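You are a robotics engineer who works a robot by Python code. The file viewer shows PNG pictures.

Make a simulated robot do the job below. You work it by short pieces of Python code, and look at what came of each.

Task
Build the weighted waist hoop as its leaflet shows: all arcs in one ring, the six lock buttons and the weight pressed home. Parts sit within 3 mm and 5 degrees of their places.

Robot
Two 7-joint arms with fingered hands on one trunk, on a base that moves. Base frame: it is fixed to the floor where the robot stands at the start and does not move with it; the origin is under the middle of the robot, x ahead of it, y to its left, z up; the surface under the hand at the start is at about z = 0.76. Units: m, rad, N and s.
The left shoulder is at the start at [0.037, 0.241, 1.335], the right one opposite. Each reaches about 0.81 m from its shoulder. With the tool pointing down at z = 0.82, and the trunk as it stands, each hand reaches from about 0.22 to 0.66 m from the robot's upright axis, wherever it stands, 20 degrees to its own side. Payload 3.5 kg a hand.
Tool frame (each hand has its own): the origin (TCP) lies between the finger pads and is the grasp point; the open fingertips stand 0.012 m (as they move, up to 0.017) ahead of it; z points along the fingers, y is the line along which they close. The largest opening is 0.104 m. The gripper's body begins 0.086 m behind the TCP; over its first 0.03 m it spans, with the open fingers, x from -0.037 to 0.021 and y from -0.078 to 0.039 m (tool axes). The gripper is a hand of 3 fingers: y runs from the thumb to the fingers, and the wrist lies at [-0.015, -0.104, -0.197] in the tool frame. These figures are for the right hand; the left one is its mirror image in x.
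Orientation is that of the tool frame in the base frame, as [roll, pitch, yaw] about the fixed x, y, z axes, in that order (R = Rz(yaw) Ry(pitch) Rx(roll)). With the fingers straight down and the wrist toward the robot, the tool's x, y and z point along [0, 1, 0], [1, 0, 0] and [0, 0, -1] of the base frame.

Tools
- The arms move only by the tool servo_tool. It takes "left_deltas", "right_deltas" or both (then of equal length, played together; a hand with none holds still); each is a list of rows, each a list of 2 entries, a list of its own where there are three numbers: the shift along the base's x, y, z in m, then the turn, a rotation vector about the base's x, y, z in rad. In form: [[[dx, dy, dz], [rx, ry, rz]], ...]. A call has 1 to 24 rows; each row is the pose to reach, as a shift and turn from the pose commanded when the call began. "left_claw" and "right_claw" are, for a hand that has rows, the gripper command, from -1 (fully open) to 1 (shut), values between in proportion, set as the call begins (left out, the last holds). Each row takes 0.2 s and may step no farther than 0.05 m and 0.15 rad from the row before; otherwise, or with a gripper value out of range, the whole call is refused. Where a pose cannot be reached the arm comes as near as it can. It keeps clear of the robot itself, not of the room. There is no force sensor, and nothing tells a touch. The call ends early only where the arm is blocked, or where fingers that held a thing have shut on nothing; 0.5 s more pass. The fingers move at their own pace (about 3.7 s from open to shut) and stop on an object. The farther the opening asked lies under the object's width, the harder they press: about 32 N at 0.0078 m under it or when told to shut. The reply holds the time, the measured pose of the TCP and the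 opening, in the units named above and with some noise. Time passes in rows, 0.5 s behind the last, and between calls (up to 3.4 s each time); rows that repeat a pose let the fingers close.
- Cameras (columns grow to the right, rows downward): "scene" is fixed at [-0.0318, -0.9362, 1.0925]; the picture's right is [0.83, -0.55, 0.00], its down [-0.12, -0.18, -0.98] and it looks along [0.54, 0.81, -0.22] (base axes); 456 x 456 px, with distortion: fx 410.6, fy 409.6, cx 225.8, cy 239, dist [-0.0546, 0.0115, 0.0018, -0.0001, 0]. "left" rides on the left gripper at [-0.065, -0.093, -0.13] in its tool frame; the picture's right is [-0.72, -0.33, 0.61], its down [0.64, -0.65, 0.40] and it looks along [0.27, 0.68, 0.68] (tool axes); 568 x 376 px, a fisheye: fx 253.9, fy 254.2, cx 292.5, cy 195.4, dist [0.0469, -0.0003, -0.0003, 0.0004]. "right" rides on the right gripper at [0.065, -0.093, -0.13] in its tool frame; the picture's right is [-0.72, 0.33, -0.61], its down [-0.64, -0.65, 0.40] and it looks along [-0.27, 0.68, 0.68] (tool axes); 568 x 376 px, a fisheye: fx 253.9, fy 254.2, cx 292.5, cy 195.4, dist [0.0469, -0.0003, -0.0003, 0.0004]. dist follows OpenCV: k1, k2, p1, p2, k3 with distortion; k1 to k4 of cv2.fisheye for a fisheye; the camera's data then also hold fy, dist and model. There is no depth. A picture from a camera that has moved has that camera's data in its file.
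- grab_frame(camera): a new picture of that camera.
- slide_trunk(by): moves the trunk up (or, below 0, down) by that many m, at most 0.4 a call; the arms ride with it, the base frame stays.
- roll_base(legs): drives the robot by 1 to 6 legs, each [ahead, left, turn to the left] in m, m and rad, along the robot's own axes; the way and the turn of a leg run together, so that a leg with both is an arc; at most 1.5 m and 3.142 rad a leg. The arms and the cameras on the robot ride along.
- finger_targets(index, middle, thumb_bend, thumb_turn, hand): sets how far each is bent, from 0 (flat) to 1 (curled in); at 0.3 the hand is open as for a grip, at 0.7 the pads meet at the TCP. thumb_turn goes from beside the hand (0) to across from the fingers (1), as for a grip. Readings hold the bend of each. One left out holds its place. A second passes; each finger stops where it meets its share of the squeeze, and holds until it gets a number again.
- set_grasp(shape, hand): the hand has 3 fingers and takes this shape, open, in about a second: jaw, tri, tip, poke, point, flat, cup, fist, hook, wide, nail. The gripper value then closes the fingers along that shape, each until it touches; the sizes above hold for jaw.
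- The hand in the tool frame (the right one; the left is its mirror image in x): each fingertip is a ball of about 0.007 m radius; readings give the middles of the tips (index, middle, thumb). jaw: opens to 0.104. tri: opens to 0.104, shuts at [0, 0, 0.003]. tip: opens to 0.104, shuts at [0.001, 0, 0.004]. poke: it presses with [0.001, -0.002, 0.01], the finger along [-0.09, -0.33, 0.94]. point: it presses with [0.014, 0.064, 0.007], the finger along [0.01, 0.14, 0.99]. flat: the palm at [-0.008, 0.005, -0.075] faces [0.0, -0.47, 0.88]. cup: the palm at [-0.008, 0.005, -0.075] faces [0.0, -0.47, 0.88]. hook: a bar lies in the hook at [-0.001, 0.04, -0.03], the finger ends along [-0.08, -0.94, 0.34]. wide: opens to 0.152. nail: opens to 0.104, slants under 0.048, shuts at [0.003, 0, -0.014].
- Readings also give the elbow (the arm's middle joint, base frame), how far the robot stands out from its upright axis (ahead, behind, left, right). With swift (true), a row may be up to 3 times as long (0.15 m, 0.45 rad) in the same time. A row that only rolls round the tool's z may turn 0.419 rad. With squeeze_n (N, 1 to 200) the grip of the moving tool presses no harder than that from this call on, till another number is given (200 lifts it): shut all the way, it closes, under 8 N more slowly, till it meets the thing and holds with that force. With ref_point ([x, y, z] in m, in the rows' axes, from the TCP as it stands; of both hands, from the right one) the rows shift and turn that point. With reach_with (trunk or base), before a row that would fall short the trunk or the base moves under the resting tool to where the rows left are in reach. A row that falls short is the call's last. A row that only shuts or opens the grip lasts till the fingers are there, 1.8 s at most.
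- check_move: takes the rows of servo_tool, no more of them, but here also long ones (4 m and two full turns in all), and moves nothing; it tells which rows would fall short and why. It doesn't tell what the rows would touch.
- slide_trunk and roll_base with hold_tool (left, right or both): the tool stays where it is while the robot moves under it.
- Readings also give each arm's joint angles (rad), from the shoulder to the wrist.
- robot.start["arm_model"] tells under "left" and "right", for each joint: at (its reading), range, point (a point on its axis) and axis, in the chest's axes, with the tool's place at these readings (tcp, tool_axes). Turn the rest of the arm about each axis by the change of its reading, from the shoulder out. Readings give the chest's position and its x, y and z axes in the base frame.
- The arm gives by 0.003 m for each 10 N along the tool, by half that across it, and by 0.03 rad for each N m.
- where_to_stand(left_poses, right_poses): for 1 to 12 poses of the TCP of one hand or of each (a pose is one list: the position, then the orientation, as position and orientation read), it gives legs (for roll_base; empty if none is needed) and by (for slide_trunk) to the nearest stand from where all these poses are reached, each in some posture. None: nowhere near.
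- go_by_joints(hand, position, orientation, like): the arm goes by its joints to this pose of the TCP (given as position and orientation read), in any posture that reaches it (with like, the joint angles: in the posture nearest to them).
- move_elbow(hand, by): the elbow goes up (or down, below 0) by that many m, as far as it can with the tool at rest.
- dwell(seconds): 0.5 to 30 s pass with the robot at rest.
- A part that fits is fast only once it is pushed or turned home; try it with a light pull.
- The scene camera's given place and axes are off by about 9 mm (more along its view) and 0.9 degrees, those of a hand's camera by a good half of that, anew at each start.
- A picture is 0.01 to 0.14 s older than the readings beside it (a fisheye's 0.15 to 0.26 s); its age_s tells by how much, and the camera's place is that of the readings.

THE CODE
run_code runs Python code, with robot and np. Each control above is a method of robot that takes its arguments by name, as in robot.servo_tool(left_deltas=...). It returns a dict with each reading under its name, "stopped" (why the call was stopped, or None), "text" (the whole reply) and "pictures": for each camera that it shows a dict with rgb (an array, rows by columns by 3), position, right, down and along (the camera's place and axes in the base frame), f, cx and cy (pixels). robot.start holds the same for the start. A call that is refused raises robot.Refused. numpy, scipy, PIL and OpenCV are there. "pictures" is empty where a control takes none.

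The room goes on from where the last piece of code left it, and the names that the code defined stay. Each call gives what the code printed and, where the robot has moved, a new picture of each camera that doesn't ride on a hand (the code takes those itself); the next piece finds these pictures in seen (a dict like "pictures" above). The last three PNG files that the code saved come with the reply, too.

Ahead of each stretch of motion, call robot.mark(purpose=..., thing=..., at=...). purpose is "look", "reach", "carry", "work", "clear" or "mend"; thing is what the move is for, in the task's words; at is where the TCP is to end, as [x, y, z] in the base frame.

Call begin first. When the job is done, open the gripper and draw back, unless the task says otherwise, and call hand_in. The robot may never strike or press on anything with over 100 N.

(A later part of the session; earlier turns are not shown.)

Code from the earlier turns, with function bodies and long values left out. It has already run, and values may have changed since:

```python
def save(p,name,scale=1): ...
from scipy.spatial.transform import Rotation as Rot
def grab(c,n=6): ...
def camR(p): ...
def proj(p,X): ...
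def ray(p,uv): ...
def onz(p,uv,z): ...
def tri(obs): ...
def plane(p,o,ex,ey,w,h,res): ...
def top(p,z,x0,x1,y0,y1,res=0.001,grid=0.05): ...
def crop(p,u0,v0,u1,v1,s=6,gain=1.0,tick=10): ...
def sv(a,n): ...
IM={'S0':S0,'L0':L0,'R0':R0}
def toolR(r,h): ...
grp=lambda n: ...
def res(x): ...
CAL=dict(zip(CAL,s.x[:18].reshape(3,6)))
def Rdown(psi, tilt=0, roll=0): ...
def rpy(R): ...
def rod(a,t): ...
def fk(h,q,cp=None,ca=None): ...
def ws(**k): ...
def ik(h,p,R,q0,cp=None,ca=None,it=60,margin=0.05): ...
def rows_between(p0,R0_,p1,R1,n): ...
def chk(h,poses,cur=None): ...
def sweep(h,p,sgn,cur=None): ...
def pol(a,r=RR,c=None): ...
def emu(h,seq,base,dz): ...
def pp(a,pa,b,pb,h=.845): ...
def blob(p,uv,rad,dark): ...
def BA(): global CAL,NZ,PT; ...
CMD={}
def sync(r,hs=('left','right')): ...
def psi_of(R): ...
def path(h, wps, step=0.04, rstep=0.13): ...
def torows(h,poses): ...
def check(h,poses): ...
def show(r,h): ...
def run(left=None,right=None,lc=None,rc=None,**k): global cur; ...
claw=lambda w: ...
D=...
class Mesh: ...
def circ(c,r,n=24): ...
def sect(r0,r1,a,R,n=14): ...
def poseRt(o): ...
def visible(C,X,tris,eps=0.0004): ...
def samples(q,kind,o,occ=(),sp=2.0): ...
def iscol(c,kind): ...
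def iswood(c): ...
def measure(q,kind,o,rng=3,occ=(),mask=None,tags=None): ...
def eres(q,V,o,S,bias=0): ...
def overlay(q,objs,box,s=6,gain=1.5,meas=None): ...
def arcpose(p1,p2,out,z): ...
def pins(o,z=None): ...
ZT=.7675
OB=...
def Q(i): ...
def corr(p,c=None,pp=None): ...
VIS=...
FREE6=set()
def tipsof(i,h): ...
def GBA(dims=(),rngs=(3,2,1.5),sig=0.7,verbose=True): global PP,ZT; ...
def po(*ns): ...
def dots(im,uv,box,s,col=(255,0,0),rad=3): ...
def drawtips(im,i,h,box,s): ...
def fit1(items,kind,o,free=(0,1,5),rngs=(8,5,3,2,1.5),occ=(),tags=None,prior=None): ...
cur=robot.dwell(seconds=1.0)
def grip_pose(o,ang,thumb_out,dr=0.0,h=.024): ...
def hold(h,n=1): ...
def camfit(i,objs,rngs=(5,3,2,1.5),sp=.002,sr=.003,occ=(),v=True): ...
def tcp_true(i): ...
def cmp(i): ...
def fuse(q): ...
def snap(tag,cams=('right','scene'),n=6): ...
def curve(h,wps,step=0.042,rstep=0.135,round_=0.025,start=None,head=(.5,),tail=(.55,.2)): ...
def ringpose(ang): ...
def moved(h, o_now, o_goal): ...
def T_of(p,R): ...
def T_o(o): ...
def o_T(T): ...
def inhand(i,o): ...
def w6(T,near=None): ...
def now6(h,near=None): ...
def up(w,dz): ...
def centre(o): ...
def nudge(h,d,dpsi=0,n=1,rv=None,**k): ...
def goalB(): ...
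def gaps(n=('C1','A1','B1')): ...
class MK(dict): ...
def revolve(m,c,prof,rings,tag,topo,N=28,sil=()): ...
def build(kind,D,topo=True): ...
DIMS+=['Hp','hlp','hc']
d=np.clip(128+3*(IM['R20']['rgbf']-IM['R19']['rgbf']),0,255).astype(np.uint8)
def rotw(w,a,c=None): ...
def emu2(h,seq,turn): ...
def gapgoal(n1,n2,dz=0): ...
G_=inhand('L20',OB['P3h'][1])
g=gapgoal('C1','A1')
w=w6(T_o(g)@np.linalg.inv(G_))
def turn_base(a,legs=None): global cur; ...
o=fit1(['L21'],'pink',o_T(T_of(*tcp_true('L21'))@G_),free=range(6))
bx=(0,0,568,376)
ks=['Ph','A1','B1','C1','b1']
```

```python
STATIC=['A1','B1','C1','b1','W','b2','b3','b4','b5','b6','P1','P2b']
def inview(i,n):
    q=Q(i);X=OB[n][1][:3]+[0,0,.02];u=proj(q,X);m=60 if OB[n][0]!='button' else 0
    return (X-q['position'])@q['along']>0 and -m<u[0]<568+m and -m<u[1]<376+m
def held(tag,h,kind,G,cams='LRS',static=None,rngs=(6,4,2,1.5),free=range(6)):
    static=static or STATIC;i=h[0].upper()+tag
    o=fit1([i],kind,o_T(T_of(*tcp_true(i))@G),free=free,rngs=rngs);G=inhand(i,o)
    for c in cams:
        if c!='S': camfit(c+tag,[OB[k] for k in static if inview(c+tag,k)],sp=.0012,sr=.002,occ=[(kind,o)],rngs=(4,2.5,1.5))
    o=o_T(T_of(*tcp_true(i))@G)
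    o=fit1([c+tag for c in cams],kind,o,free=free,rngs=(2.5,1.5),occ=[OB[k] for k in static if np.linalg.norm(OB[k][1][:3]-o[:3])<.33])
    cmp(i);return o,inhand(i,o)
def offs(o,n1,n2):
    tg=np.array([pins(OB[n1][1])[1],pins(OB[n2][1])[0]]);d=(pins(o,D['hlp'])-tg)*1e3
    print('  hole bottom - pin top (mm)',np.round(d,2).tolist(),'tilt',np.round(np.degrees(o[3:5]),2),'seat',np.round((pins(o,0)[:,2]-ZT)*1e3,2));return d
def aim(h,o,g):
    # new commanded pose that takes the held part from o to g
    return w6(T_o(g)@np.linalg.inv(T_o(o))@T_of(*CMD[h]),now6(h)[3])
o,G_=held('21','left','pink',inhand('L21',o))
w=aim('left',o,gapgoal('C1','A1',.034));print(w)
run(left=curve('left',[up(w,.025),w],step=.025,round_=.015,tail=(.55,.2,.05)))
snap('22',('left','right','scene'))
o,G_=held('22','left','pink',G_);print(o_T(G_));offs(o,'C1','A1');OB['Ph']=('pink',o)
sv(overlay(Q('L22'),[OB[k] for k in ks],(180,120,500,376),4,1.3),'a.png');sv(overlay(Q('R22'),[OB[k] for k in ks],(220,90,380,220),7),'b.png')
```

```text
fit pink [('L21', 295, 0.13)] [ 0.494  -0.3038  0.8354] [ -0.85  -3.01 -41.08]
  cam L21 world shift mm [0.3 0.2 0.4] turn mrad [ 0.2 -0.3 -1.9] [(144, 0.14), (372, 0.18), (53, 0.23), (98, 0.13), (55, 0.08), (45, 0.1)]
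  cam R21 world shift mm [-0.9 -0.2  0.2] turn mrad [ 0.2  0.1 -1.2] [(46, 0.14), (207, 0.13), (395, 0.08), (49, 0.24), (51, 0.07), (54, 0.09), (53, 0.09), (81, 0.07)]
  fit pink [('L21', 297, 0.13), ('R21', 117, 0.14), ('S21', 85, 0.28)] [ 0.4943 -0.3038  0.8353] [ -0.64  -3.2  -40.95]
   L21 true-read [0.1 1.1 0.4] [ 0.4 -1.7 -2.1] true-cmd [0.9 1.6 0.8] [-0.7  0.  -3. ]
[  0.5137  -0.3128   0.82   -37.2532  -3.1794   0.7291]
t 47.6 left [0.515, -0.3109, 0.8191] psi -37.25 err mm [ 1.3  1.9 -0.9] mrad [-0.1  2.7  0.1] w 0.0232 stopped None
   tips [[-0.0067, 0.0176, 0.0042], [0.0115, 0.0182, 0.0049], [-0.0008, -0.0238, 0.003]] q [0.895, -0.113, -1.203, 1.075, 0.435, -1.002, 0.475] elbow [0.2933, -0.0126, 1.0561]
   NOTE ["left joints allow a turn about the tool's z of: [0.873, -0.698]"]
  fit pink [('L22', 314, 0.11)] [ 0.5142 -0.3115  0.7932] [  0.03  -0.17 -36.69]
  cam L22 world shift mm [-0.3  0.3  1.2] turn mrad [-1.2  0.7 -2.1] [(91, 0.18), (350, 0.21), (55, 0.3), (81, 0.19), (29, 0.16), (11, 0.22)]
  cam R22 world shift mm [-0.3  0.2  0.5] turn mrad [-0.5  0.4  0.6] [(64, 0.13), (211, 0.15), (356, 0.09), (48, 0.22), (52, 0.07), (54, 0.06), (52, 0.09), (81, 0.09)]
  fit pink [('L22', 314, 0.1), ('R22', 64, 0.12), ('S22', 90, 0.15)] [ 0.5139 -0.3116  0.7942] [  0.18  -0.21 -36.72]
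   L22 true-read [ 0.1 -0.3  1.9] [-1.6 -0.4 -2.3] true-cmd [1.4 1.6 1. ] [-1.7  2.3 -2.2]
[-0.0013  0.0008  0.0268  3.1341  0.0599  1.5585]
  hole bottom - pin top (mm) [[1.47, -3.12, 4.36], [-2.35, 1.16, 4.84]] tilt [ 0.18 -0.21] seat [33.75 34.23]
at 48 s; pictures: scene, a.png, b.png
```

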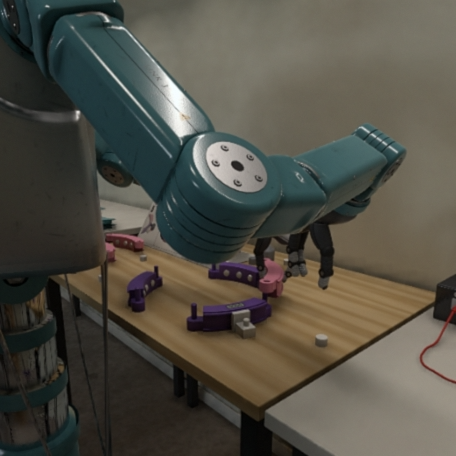

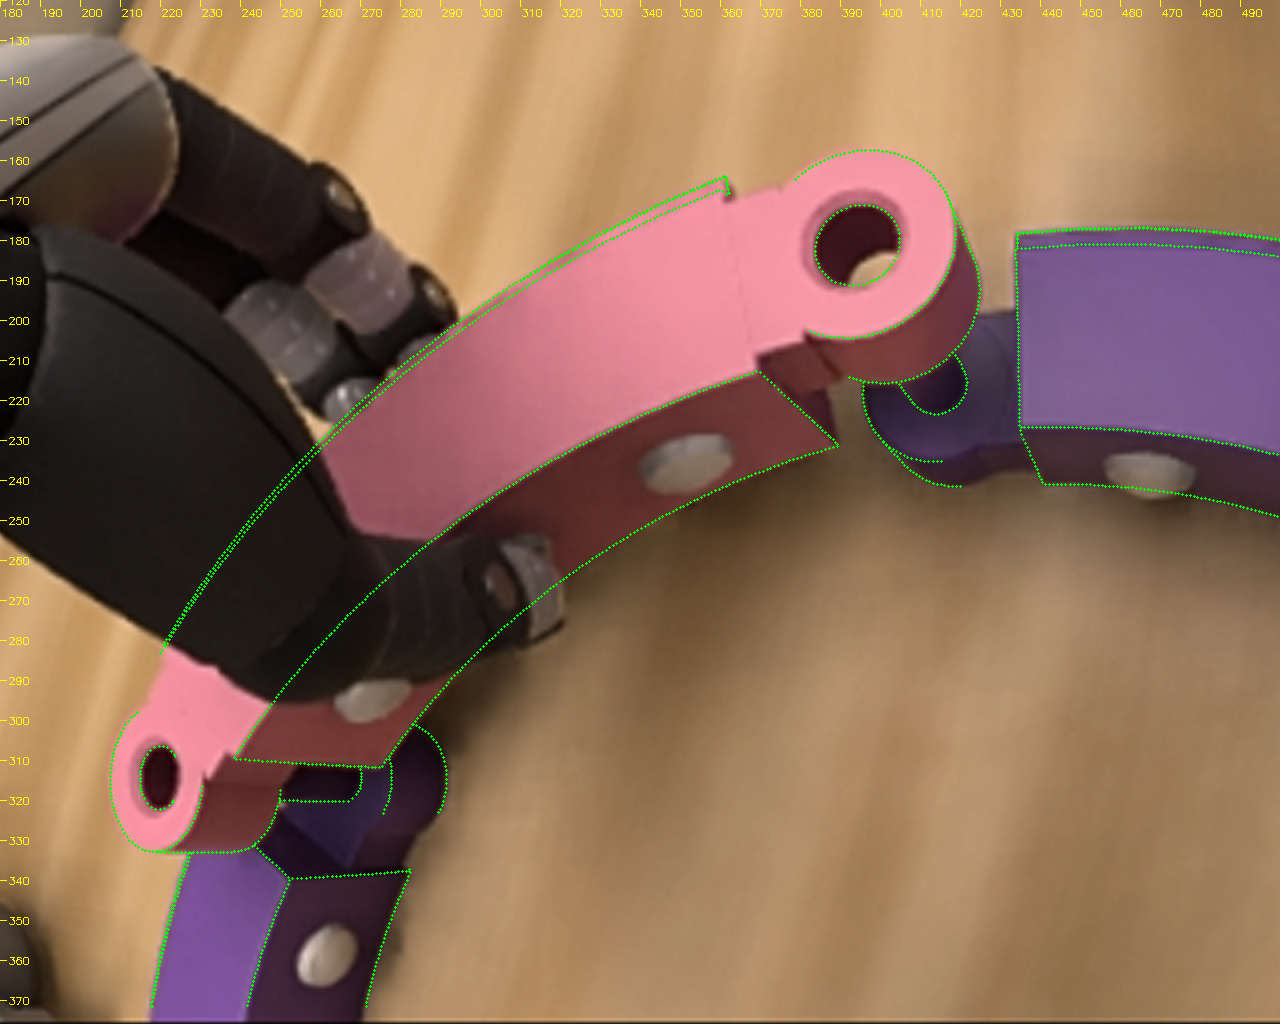

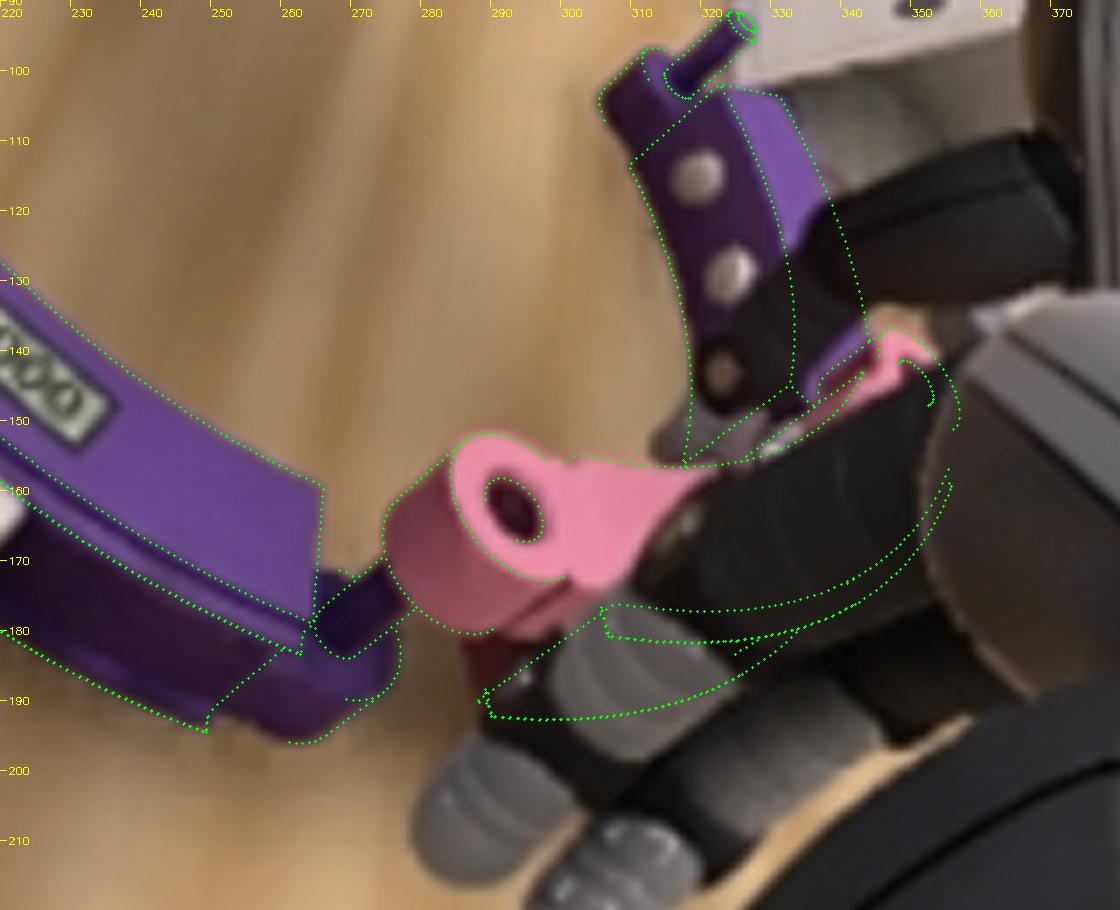

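```python
def goto(h,w,n=2,**k):
    w0=now6(h,w[3]);fr={1:[1],2:[.8,1],3:[.5,.9,1]}.get(n) or list(np.arange(1,n+1)/n)
    return run(**{h:[((w0+(w-w0)*f)[:3],Rdown(*(w0+(w-w0)*f)[3:])) for f in fr]},**k)
goto('left',aim('left',o,gapgoal('C1','A1',.0312)))
snap('23',('left','right','scene'))
o,G_=held('23','left','pink',G_);print(o_T(G_));offs(o,'C1','A1');OB['Ph']=('pink',o)
```

```text
t 48.2 left [0.5149, -0.3118, 0.8169] psi -39.55 err mm [ 1.3  0.6 -0.2] mrad [-3.4 -1.9 -2.1] w 0.0232 stopped None
   tips [[-0.0067, 0.0176, 0.0042], [0.0115, 0.0182, 0.0049], [-0.0008, -0.0238, 0.003]] q [0.927, -0.098, -1.258, 1.061, 0.501, -0.958, 0.456] elbow [0.3017, -0.01, 1.0607]
   NOTE ["left joints allow a turn about the tool's z of: [0.698, -0.698]"]
  fit pink [('L23', 312, 0.12)] [ 0.5133 -0.3113  0.7908] [ -0.07  -0.21 -38.99]
  cam L23 world shift mm [ 0.8 -1.3  0.5] turn mrad [ 0.8 -1.5  9.9] [(93, 0.12), (342, 0.19), (55, 0.26), (71, 0.19), (30, 0.23), (18, 0.23)]
  cam R23 world shift mm [-0.4  0.3  0.3] turn mrad [ 0.4 -0.4 -0.3] [(68, 0.13), (208, 0.16), (356, 0.09), (48, 0.22), (52, 0.07), (54, 0.07), (54, 0.11), (72, 0.06)]
  fit pink [('L23', 313, 0.12), ('R23', 65, 0.16), ('S23', 92, 0.21)] [ 0.5145 -0.3114  0.7914] [  0.18  -0.25 -38.35]
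   L23 true-read [0.9 0.7 1.2] [ 1.7 -2.2  9.6] true-cmd [2.1 1.3 1. ] [-1.7 -4.1  7.5]
[-0.0013  0.0007  0.0267  3.1333  0.0591  1.5589]
  hole bottom - pin top (mm) [[0.72, -1.13, 1.54], [0.29, 0.54, 2.0]] tilt [ 0.18 -0.25] seat [30.94 31.4 ]
at 48 s; pictures: scene
```

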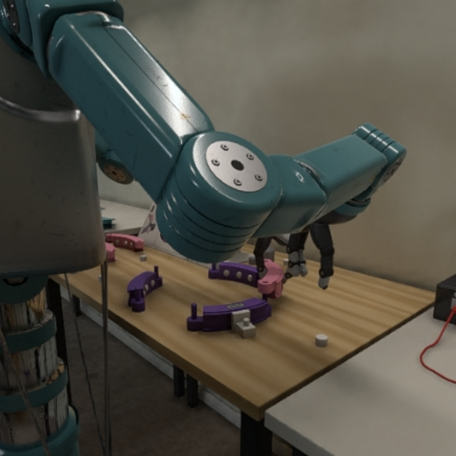

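```python
w=now6('left')+[-.0002,.0001,-.014,.05,0,0]
robot.mark(purpose='work',thing='pink arc',at=[float(w[0]),float(w[1]),.785])
run(left=curve('left',[w],step=.004,head=(.7,),tail=(.5,.1)))
snap('24',('left','right','scene'))
o,G_=held('24','left','pink',G_);print(o_T(G_));offs(o,'C1','A1');OB['Ph']=('pink',o)
fit1(['R24','S24'],*OB['C1'],rngs=(2,1.5),occ=[OB['Ph']]);fit1(['R24','S24','L24'],*OB['A1'],rngs=(2,1.5),occ=[OB['Ph']]);po('C1','A1')
sv(overlay(Q('L24'),[OB[k] for k in ks],(180,120,500,376),4,1.3),'a.png')
```

```text
t 49.9 left [0.5137, -0.3106, 0.8023] psi -39.61 err mm [ 0.3  1.7 -0.8] mrad [-2.2 -0.3 -4. ] w 0.0228 stopped None
   tips [[-0.0067, 0.0176, 0.0042], [0.0115, 0.0182, 0.0049], [0.0008, -0.0238, 0.0024]] q [1.031, -0.089, -1.487, 1.012, 0.628, -0.848, 0.593] elbow [0.3143, -0.009, 1.0797]
   NOTE ["left joints allow a turn about the tool's z of: [0.698, -0.873]"]
  fit pink [('L24', 284, 0.09)] [ 0.5133 -0.3107  0.7759] [ -0.14  -0.15 -39.83]
  cam L24 world shift mm [ 0.  -0.4  0.7] turn mrad [-1.  -0.5  0. ] [(100, 0.45), (376, 0.3), (56, 0.57), (68, 0.18), (33, 0.28), (16, 0.22)]
  cam R24 world shift mm [0.8 0.  0. ] turn mrad [0.6 2.4 1.8] [(70, 0.15), (208, 0.16), (342, 0.17), (48, 0.27), (52, 0.09), (54, 0.1), (53, 0.07), (71, 0.08)]
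  fit pink [('L24', 283, 0.1), ('R24', 62, 0.19), ('S24', 87, 0.18)] [ 0.5136 -0.3113  0.7765] [  0.    -0.18 -39.75]
   L24 true-read [ 0.9 -0.5  0.8] [-0.8 -2.5  0.3] true-cmd [1.2 1.2 0. ] [-2.9 -2.8 -3.7]
[-0.001   0.0007  0.0266  3.1327  0.0584  1.573 ]
  hole bottom - pin top (mm) [[-1.26, 0.56, -13.08], [1.15, -0.07, -13.08]] tilt [ 0.   -0.18] seat [16.32 16.32]
  fit counter [('R24', 344, 0.1), ('S24', 192, 0.12)] [ 0.3737 -0.3649  0.7601] [  0.     0.   -98.47]
  fit purple [('R24', 72, 0.16), ('S24', 69, 0.16), ('L24', 105, 0.11)] [ 0.5367 -0.164   0.7601] [ 0.    0.   21.87]
C1 [ 0.3742 -0.365   0.7601] [  0.     0.   -98.78]
A1 [ 0.5364 -0.1635  0.7601] [ 0.    0.   21.29]
at 50 s; pictures: scene, a.png
```

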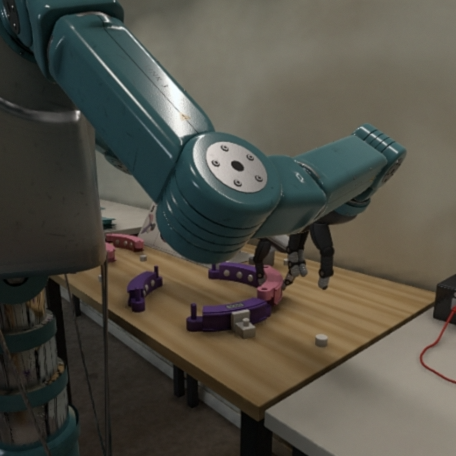

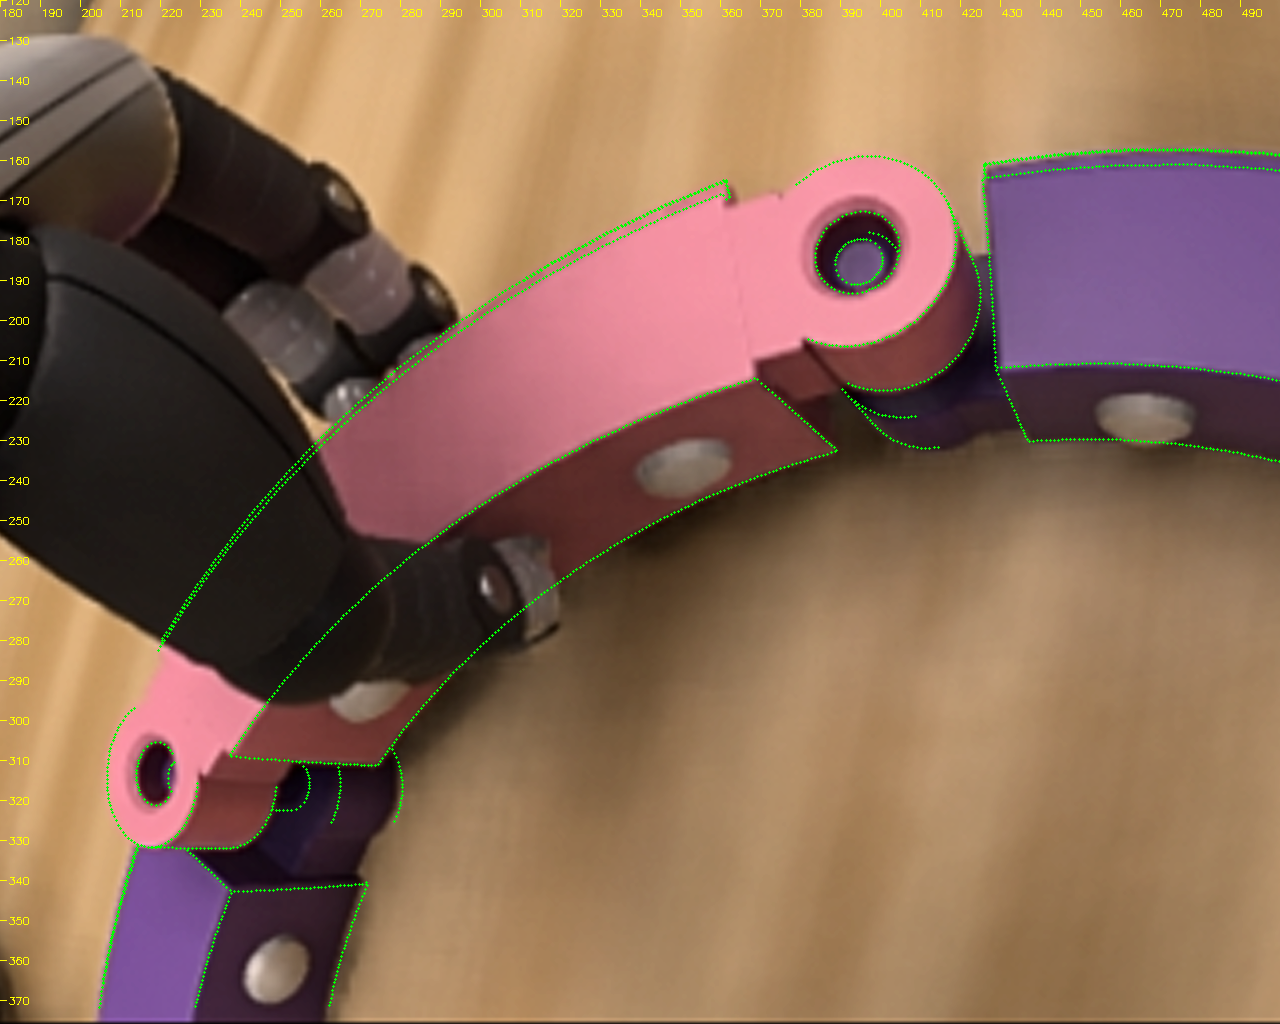

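```python
w=now6('left')+[0,-.0002,-.018,.8,0,0]
run(left=curve('left',[w],step=.005,head=(.7,),tail=(.5,.2,.02)))
snap('25',('left','right','scene'))
o,G_=held('25','left','pink',G_);print(o_T(G_));offs(o,'C1','A1');OB['Ph']=('pink',o)
fit1(['R25','S25'],*OB['C1'],rngs=(2,1.5),occ=[OB['Ph']]);fit1(['R25','S25','L25'],*OB['A1'],rngs=(2,1.5),occ=[OB['Ph']]);po('C1','A1')
sv(overlay(Q('L25'),[OB[k] for k in ks],(180,120,500,376),4,1.3),'a.png');sv(crop(IM['S25'],180,240,320,345,8,1.6),'b.png')
```

```text
t 51.3 left [0.5141, -0.3118, 0.7872] psi -38.75 err mm [0.7 0.7 2.1] mrad [-2.  -1.7 -2.9] w 0.0228 stopped None
   tips [[-0.0067, 0.0176, 0.0042], [0.0112, 0.0178, 0.0021], [0.0008, -0.0238, 0.0024]] q [1.005, -0.115, -1.487, 0.939, 0.609, -0.805, 0.592] elbow [0.311, -0.0155, 1.0758]
   NOTE ["left joints allow a turn about the tool's z of: [0.349, -0.698]"]
  fit pink [('L25', 241, 0.09)] [ 0.5134 -0.3111  0.7609] [ -0.04  -0.09 -39.21]
  cam L25 world shift mm [ 1.1  0.3 -0.9] turn mrad [-2.5  1.1  1.3] [(133, 0.36), (368, 0.3), (56, 0.55), (32, 0.11), (16, 0.22), (14, 0.24)]
  cam R25 world shift mm [ 0.6  0.2 -0.2] turn mrad [1.4 2.4 1.2] [(66, 0.14), (208, 0.15), (344, 0.15), (48, 0.31), (52, 0.08), (54, 0.1), (36, 0.07), (72, 0.1)]
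  fit pink [('L25', 230, 0.09), ('R25', 57, 0.18), ('S25', 85, 0.15)] [ 0.5143 -0.3111  0.7598] [ -0.25  -0.04 -39.17]
   L25 true-read [ 1.4  0.9 -0.8] [-2.5  0.3  2.1] true-cmd [2.1 1.6 1.3] [-4.5 -1.5 -0.8]
[-0.0011  0.0006  0.0266  3.1309  0.056   1.5799]
  hole bottom - pin top (mm) [[-0.01, 0.15, -29.37], [1.24, 0.47, -30.02]] tilt [-0.25 -0.04] seat [ 0.02 -0.63]
  fit counter [('R25', 345, 0.1), ('S25', 199, 0.12)] [ 0.3738 -0.3649  0.7601] [  0.     0.   -98.46]
  fit purple [('R25', 66, 0.18), ('S25', 73, 0.12), ('L25', 129, 0.16)] [ 0.5365 -0.164   0.7601] [ 0.    0.   21.78]
C1 [ 0.3742 -0.365   0.7601] [  0.     0.   -98.78]
A1 [ 0.5364 -0.1635  0.7601] [ 0.    0.   21.29]
at 51 s; pictures: scene, a.png, b.png
```

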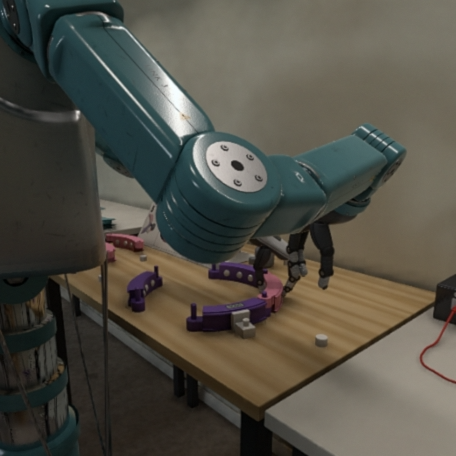

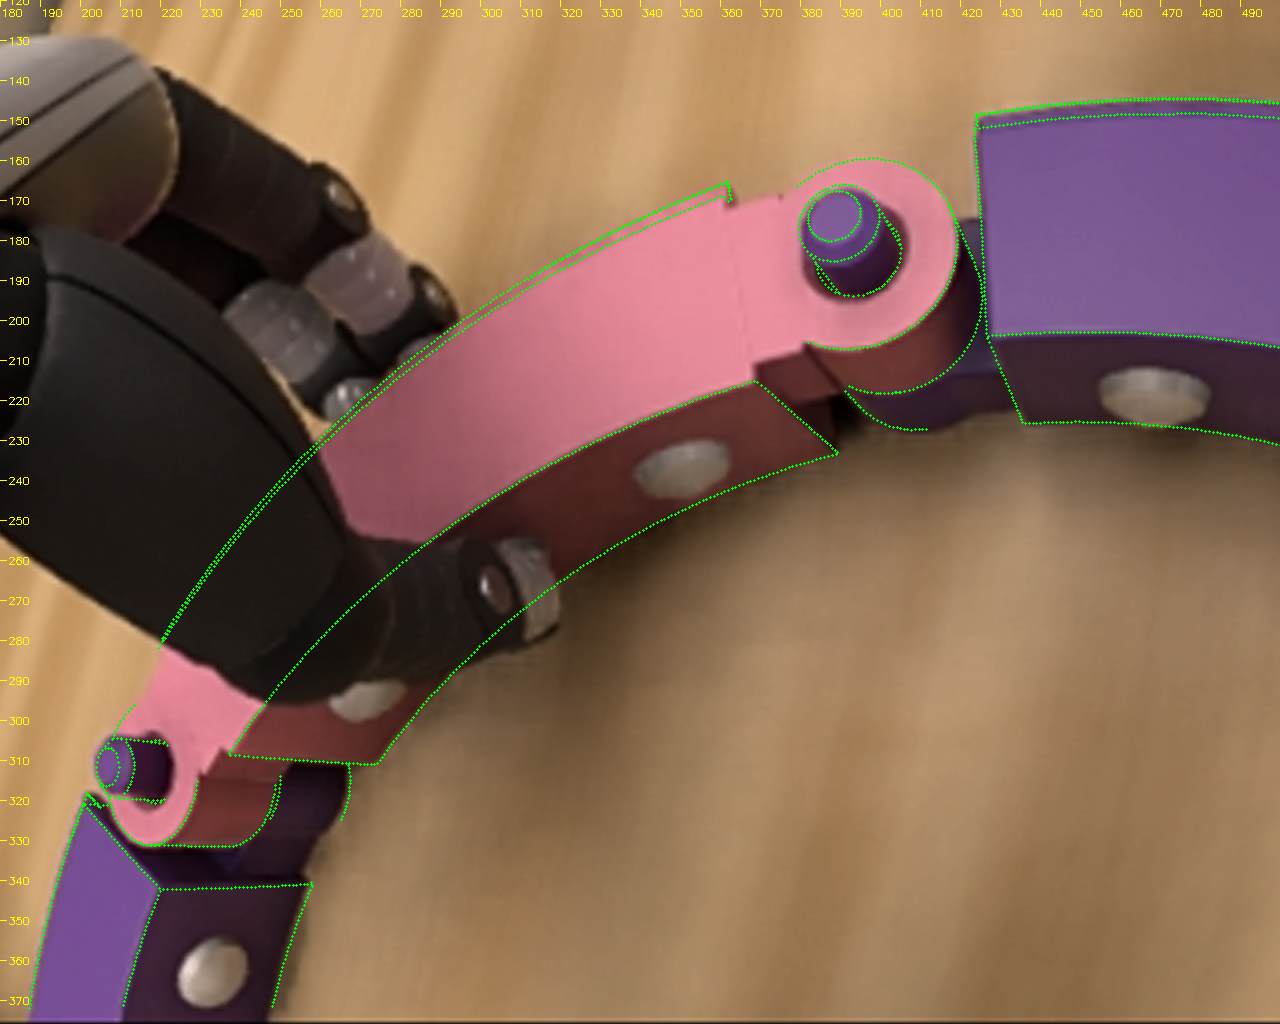

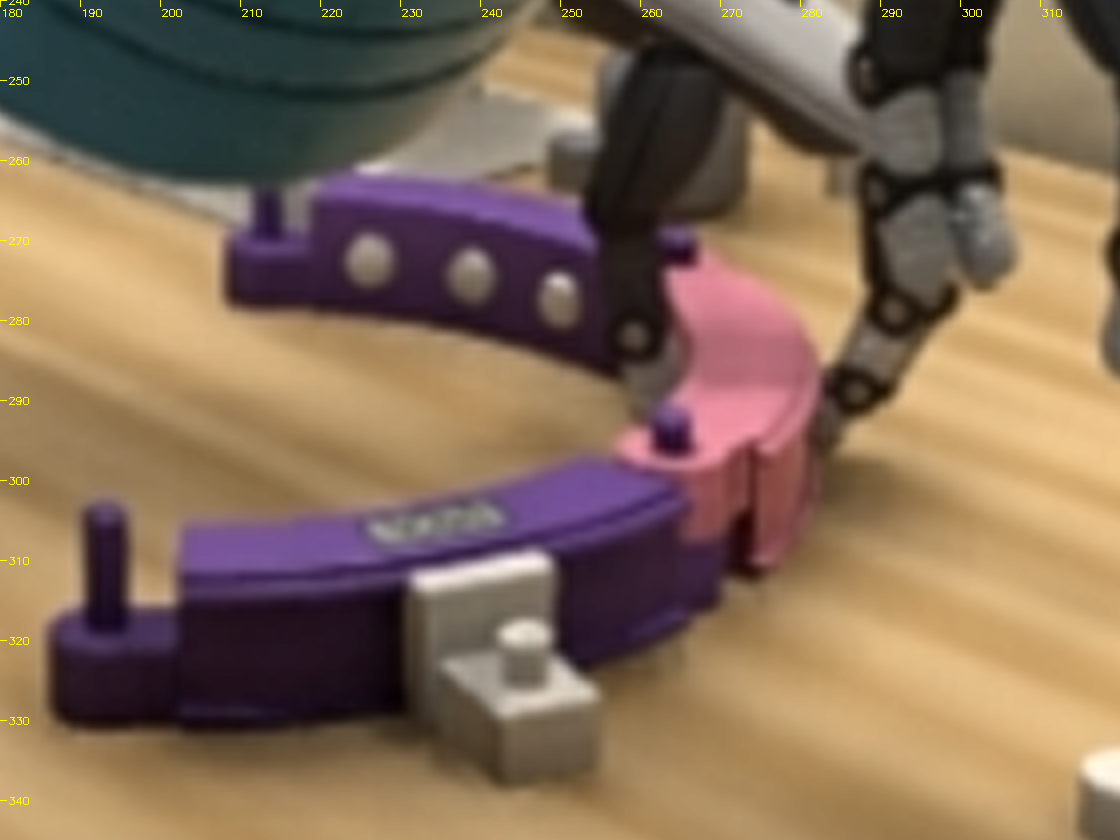

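```python
w0=now6('left')
robot.mark(purpose='clear',thing='pink arc',at=[float(w0[0]),float(w0[1]),.85])
run(left=hold('left'),lc=claw(.047))
snap('26',('left','right','scene'))
o[2:5]=[ZT,0,0];OB['Q1']=('pink',o.copy())
for a,b in(('A2','A1'),('C2','C1')): OB[a]=(OB[b][0],fit1(['R26','S26'],*OB[b],rngs=(2,1.5),occ=[OB['Q1']]))
fit1(['R26','S26'],*OB['P1'],rngs=(3,2,1.5))
p,ps=grip_pose(OB['P1'][1],0,False,0,.026);print(p,ps)
robot.mark(purpose='reach',thing='pink arc',at=list(map(float,p)))
run(left=curve('left',[up(w0,.07),(.41,-.06,.86,-15),(p[0],p[1],.85,ps),(p[0],p[1],.822,ps)],step=.047,round_=[.03,.1,.02]))
snap('27',('left','right','scene'))
VIS['L26']=['A2','C2','Q1','b1'];VIS['R27']=['A2','C2','B1','Q1','b1','b4','b5','b6','P2b'];VIS['S27']=['A2','C2','B1','Q1'];VIS['L27']=['P1','b4','P2b']
VIS['L21']=['A1','C1','b1','W','b2','b3','Ph21'];OB['Ph21']=('pink',np.r_[.4943,-.3038,.8353,np.radians([-.64,-3.2,-40.95])]);FREE6.add('Ph21');VIS['R21']=['A1','C1','B1','b1','b4','b5','Ph21']
GBA(DIMS,(3,2,1.5),verbose=False);print(ZT,CAL);po('A2','B1','C2','Q1','P1');cmp('L26');cmp('L27');gaps(('C2','A2','B1'));offs(OB['Q1'][1],'C2','A2')
bx=(0,0,568,376);sv(drawtips(overlay(Q('L27'),[OB[k] for k in['P1','P2b','b4']],bx,2.4,1.3),'L27','left',bx,2.4),'a.png')
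```

```text
t 52.7 left [0.5146, -0.3115, 0.7857] psi -38.69 err mm [1.2 1.  0.6] mrad [-1.2 -2.4 -1.9] w 0.0473 stopped None
   tips [[-0.0065, 0.0309, 0.0036], [0.0116, 0.0311, 0.0037], [-0.0005, -0.0323, 0.0029]] q [1.005, -0.117, -1.487, 0.937, 0.609, -0.803, 0.592] elbow [0.311, -0.0155, 1.0758]
   NOTE ["left joints allow a turn about the tool's z of: [0.349, -0.698]"]
  fit purple [('R26', 64, 0.14), ('S26', 69, 0.12)] [ 0.537  -0.1632  0.7601] [ 0.    0.   21.17]
  fit counter [('R26', 349, 0.1), ('S26', 195, 0.13)] [ 0.374  -0.3651  0.7601] [  0.     0.   -98.44]
  fit pink [('R26', 36, 0.12), ('S26', 49, 0.16)] [0.4178 0.3073 0.7601] [ 0.    0.   18.59]
[0.4175 0.3056 0.7861] 17.73690666666979
t 56.6 left [0.4173, 0.306, 0.8214] psi 17.72 err mm [-0.2  0.4 -0.6] mrad [-1.1 -3.1 -0.4] w 0.0478 stopped None
   tips [[-0.0065, 0.0309, 0.0036], [0.0116, 0.0311, 0.0037], [-0.0005, -0.0323, 0.0029]] q [0.674, 1.454, -1.328, 1.756, 0.389, -0.518, 1.407] elbow [0.1114, 0.3443, 1.2055]
   NOTE ["left joints allow a turn about the tool's z of: [0.175, -2.967]"]
0.7601797119892976 {'scene': array([ 0.0051,  0.0003, -0.0189, -0.0105, -0.0032, -0.0038]), 'left': array([ 0.0025,  0.002 , -0.0035, -0.003 , -0.0029, -0.02  ]), 'right': array([ 0.0048, -0.0006,  0.0035, -0.0005, -0.0007,  0.0024])}
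A2 [ 0.5367 -0.1634  0.7602] [ 0.    0.   21.92]
B1 [ 0.28   -0.1234  0.7602] [  0.     0.   141.41]
C2 [ 0.3733 -0.3651  0.7602] [  0.     0.   -98.38]
Q1 [ 0.5137 -0.3108  0.7602] [  0.     0.   -39.28]
P1 [0.4173 0.3055 0.7602] [ 0.    0.   17.75]
   L26 true-read [ 0.3  0.7 -0. ] [-1.2 -0.7  0.5] true-cmd [1.4 1.7 0.6] [-2.4 -3.  -1.5]
   L27 true-read [ 0.7 -0.2  1.6] [ 0.9 -0.2 -0.3] true-cmd [0.5 0.3 1. ] [-0.2 -3.3 -0.7]
gaps CA AB BC [np.float64(150.04), np.float64(149.55), np.float64(149.53)] [array([ 0.3952, -0.2167]), array([ 0.3975, -0.2194]), array([ 0.3972, -0.2169])]
  hole bottom - pin top (mm) [[0.19, 0.03, -29.32], [-0.42, 0.48, -29.32]] tilt [0. 0.] seat [0. 0.]
at 57 s; pictures: scene, a.png
```

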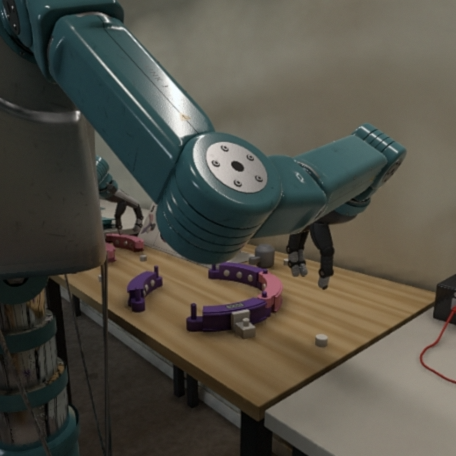

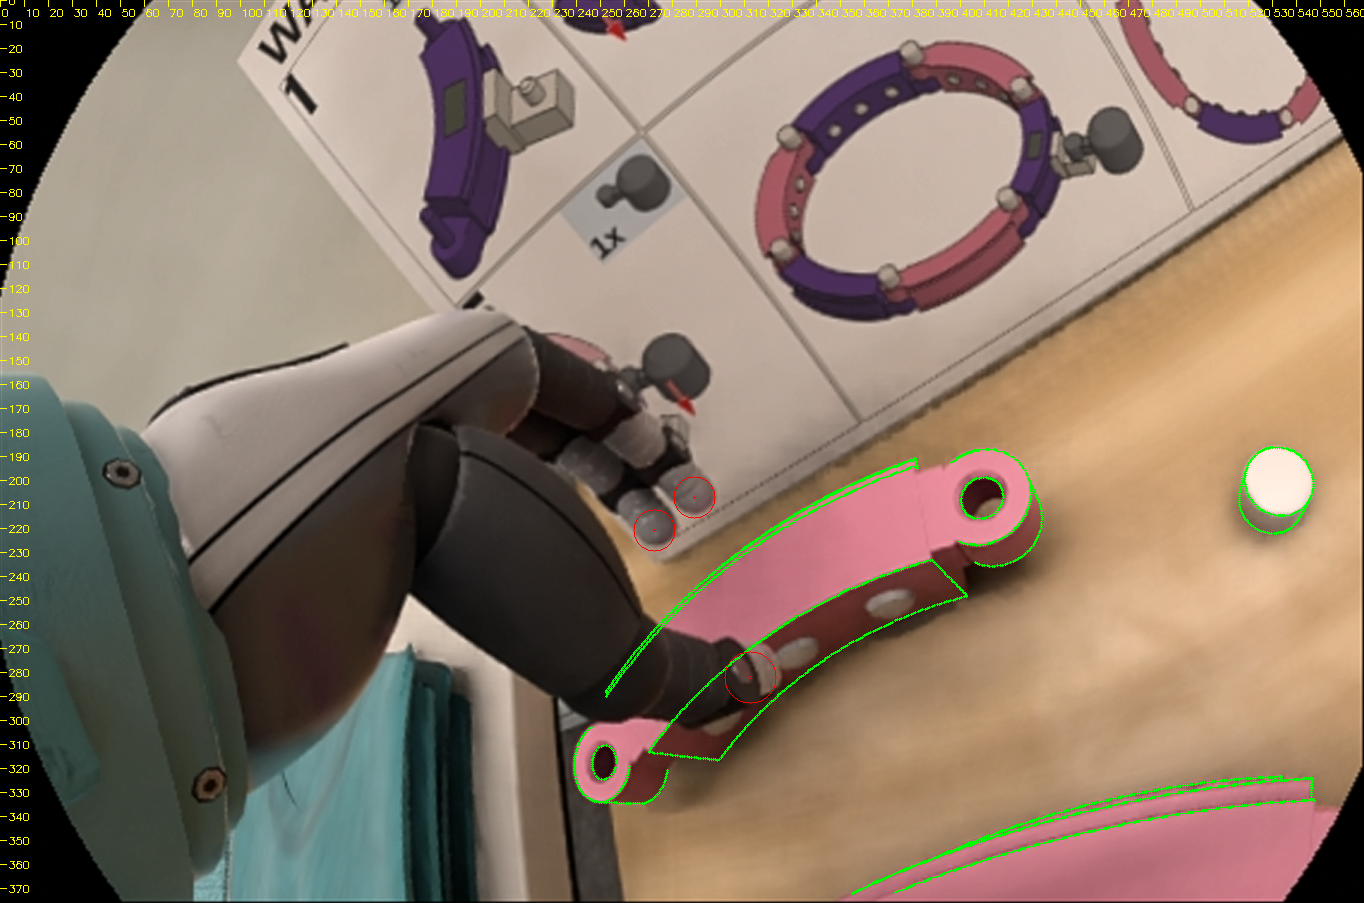

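```python
STATIC=['A2','B1','C2','Q1','b1','W','b2','b3','b4','b5','b6','P2b']
p,ps=grip_pose(OB['P1'][1],0,False,0,.026)
run(left=curve('left',[(*p,ps)],step=.03))
run(left=hold('left'),lc=1,squeeze_n=22)
snap('28',('left',))
o=fit1(['L28'],*OB['P1'],free=range(6));G_=inhand('L28',o);print(o_T(G_))
g=gapgoal('A2','B1',.037);g[4]=np.radians(1.6)
w=w6(T_o(g)@np.linalg.inv(G_));w0=now6('left');print(w)
robot.mark(purpose='carry',thing='pink arc',at=[float(w[0]),float(w[1]),.786])
run(left=curve('left',[up(w0,.07)-[.005,0,0,0,0,0],up(w,.035),w],round_=[.03,.02],tail=(.55,.2,.04)))
snap('29',('left','right','scene'))
o,G_=held('29','left','pink',G_);print(o_T(G_));offs(o,'A2','B1');OB['Ph']=('pink',o)
ks=['Ph','A2','B1','C2','Q1','b1','b4','b5','b6','P2b']
sv(overlay(Q('L29'),[OB[k] for k in ks],(0,0,568,376),2.4,1.3),'a.png');sv(overlay(Q('R29'),[OB[k] for k in ks],(170,0,380,160),6),'b.png')
```

```text
t 57.6 left [0.4184, 0.3072, 0.7861] psi 17.83 err mm [ 1.1  1.7 -0.1] mrad [ 0.8 -2.5  1.5] w 0.0478 stopped None
   tips [[-0.0065, 0.0309, 0.0036], [0.0116, 0.0311, 0.0037], [-0.0005, -0.0323, 0.0029]] q [0.616, 1.367, -1.325, 1.648, 0.283, -0.476, 1.487] elbow [0.1225, 0.3346, 1.1804]
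   NOTE ["left joints allow a turn about the tool's z of: [0.349, -2.793]"]
t 59.5 left [0.4184, 0.3072, 0.7862] psi 17.83 err mm [1.1 1.7 0. ] mrad [ 0.8 -2.5  1.5] w 0.0253 stopped None
   tips [[-0.0054, 0.0158, 0.0041], [0.0113, 0.0163, 0.0033], [0.0002, -0.0258, 0.003]] q [0.616, 1.368, -1.325, 1.648, 0.284, -0.478, 1.485] elbow [0.1225, 0.3346, 1.1804]
   NOTE ["left joints allow a turn about the tool's z of: [0.349, -2.793]"]
  fit pink [('L28', 217, 0.11)] [0.4165 0.3053 0.7612] [-0.32 -0.18 18.53]
[-0.0009 -0.0024  0.0256  3.1368  0.0001  1.5569]
[ 0.4192 -0.0663  0.8227 79.9468 -1.6071  0.2532]
t 62.7 left [0.4199, -0.0646, 0.8235] psi 80.00 err mm [0.7 1.7 0.8] mrad [-4.1 -2.7  1. ] w 0.0242 stopped None
   tips [[-0.0054, 0.0158, 0.0041], [0.0111, 0.0152, 0.003], [-0.0018, -0.0267, 0.003]] q [1.112, 0.283, -1.676, 1.63, 0.82, -1.95, 2.801] elbow [0.3247, 0.1038, 1.0934]
   NOTE ["left joints allow a turn about the tool's z of: [6.283, -0.349]"]
  fit pink [('L29', 306, 0.07)] [ 0.4215 -0.0671  0.7982] [-1.12 -0.53 83.17]
  cam L29 world shift mm [-1.5 -0.5 -0.4] turn mrad [ 1.3  1.8 -0.8] [(340, 0.14), (74, 0.14), (174, 0.18), (53, 0.17)]
  cam R29 world shift mm [-0.3 -0.2  0.4] turn mrad [ 0.5 -0.9  0.8] [(96, 0.11), (190, 0.13), (349, 0.08), (60, 0.12), (48, 0.16), (34, 0.09), (53, 0.06), (69, 0.08)]
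  fit pink [('L29', 307, 0.09), ('R29', 135, 0.11), ('S29', 55, 0.33)] [ 0.4198 -0.0673  0.7977] [-0.85 -0.62 83.23]
   L29 true-read [-1.6 -0.   0.5] [ 2.4  1.7 -1.7] true-cmd [-0.9  1.6  1.3] [-1.7 -1.1 -0.7]
[-0.0019 -0.0015  0.0263  3.1219  0.0401  1.5126]
  hole bottom - pin top (mm) [[1.47, 5.08, 9.13], [0.14, -1.26, 6.9]] tilt [-0.85 -0.62] seat [38.45 36.22]
at 63 s; pictures: scene, a.png, b.png
```

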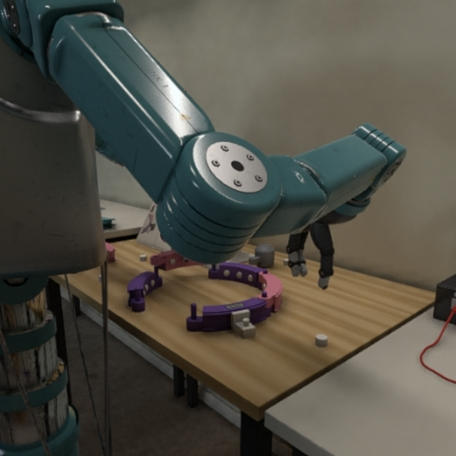

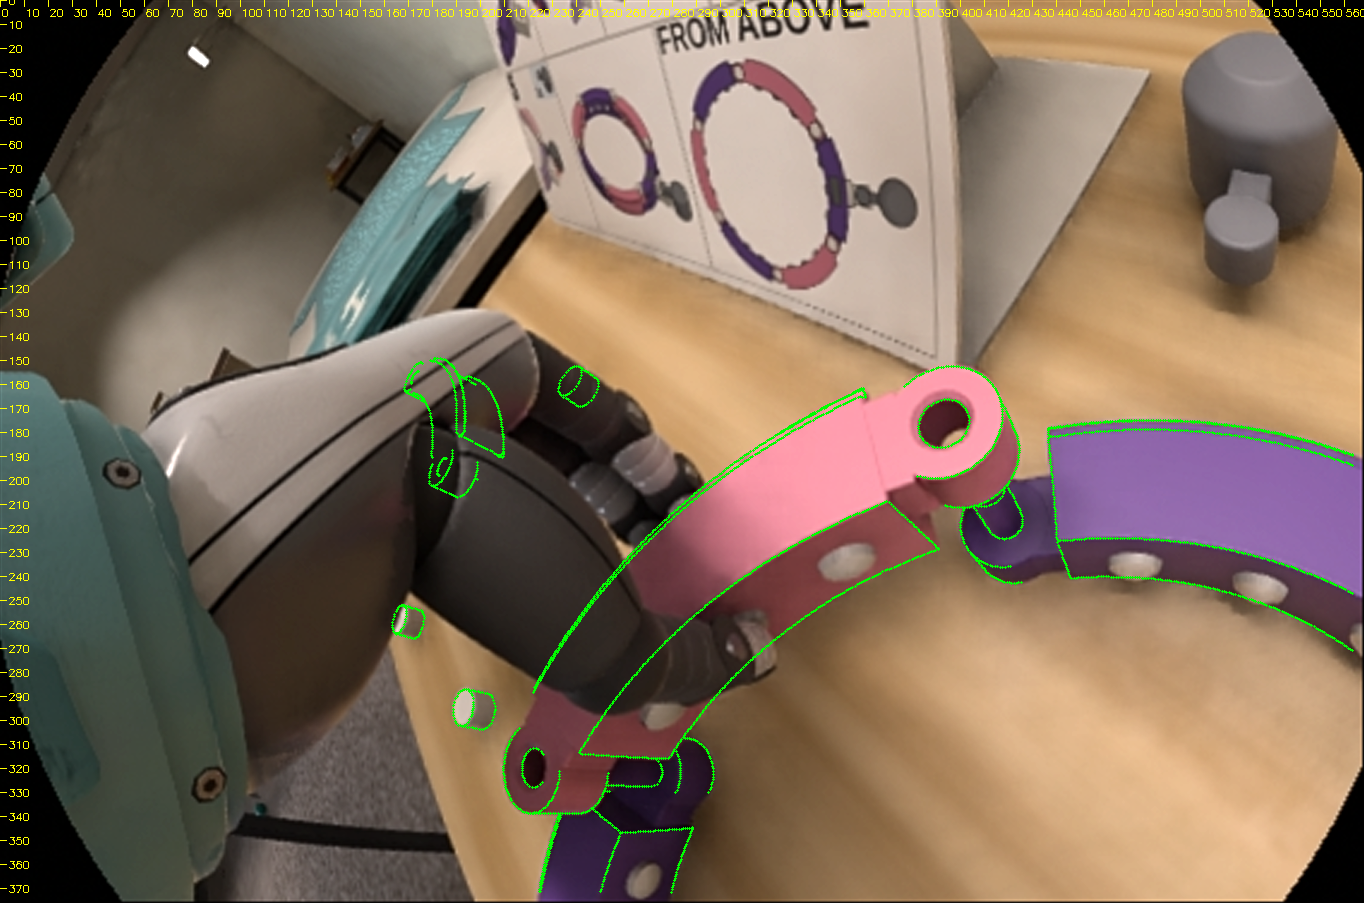

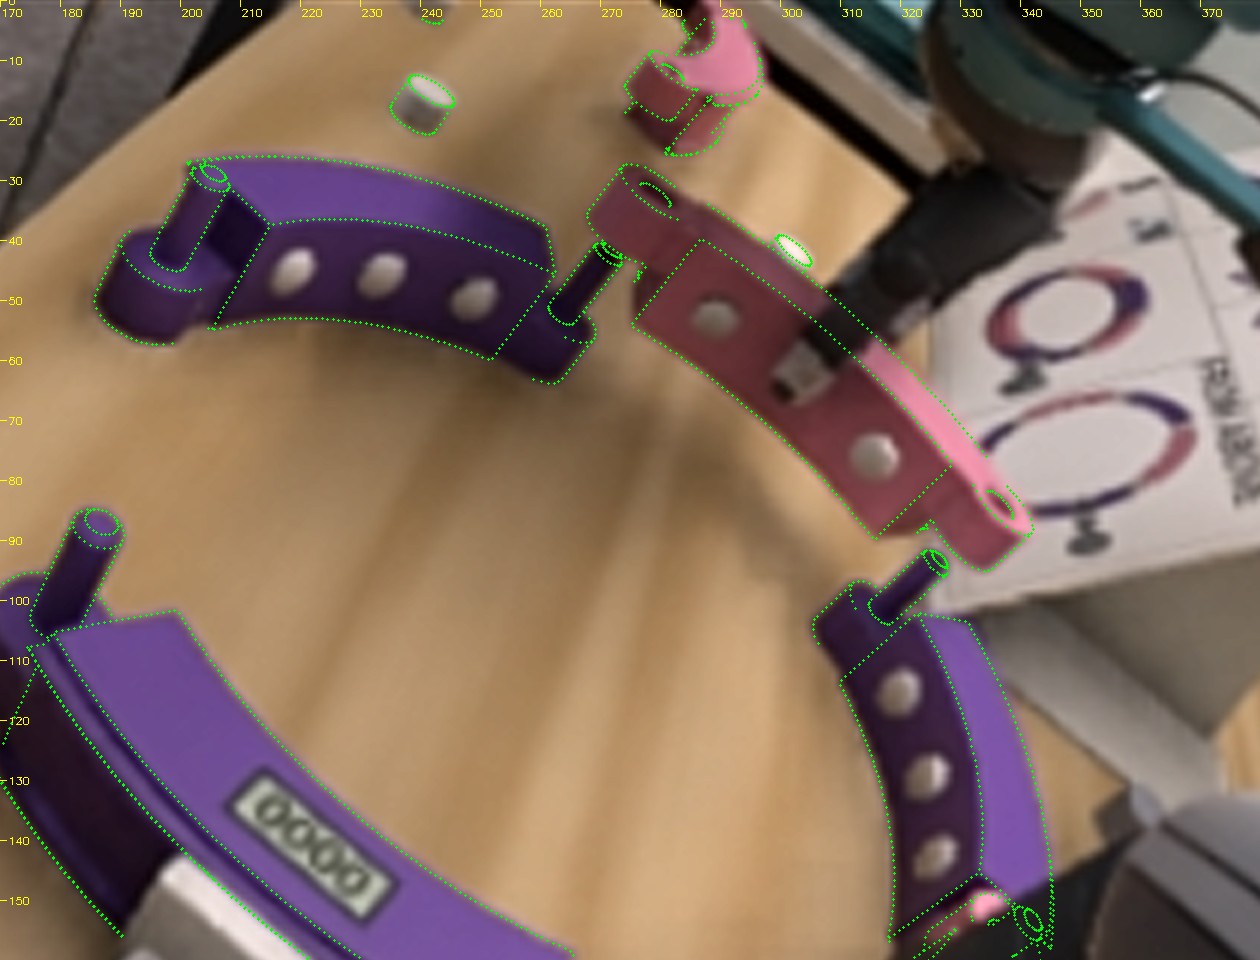

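```python
def goto(h,w,fr=(.6,.95,1),**k):
    w0=now6(h,w[3]);return run(**{h:[((w0+(w-w0)*f)[:3],Rdown(*(w0+(w-w0)*f)[3:])) for f in fr]},**k)
goto('left',aim('left',o,gapgoal('A2','B1',.0315)))
snap('30',('left','right','scene'))
o,G_=held('30','left','pink',G_,cams='LR');print(o_T(G_));offs(o,'A2','B1');OB['Ph']=('pink',o)
```

```text
t 63.5 left [0.4203, -0.0659, 0.8174] psi 77.62 err mm [0.9 2.3 0.8] mrad [-3.1 -5.1  2.4] w 0.0246 stopped None
   tips [[-0.0054, 0.0158, 0.0041], [0.0113, 0.0148, 0.0037], [-0.0013, -0.0267, 0.003]] q [1.112, 0.284, -1.686, 1.62, 0.81, -1.92, 2.761] elbow [0.3247, 0.1038, 1.0934]
   NOTE ["left joints allow a turn about the tool's z of: [6.283, -0.349]"]
  fit pink [('L30', 309, 0.09)] [ 0.4218 -0.0684  0.7924] [-0.32 -0.37 81.  ]
  cam L30 world shift mm [-0.9 -0.6 -0. ] turn mrad [2.4 2.1 5.5] [(336, 0.14), (89, 0.12), (165, 0.2), (55, 0.17), (21, 0.2)]
  cam R30 world shift mm [-0.2 -0.2  0.2] turn mrad [ 0.4 -0.5  0.8] [(96, 0.11), (192, 0.14), (348, 0.08), (61, 0.15), (49, 0.13), (36, 0.06), (53, 0.04), (68, 0.07)]
  fit pink [('L30', 311, 0.1), ('R30', 139, 0.14)] [ 0.4199 -0.0687  0.7924] [ 0.05 -0.5  81.45]
   L30 true-read [-1.3 -0.1  1.3] [4.2 1.6 6.5] true-cmd [-0.4  2.2  2.1] [ 1.1 -3.6  8.9]
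[-0.0018 -0.0015  0.0264  3.1248  0.0455  1.5098]
  hole bottom - pin top (mm) [[0.99, 1.42, 2.65], [0.26, -0.34, 2.78]] tilt [ 0.05 -0.5 ] seat [31.97 32.1 ]
at 63 s; pictures: scene
```

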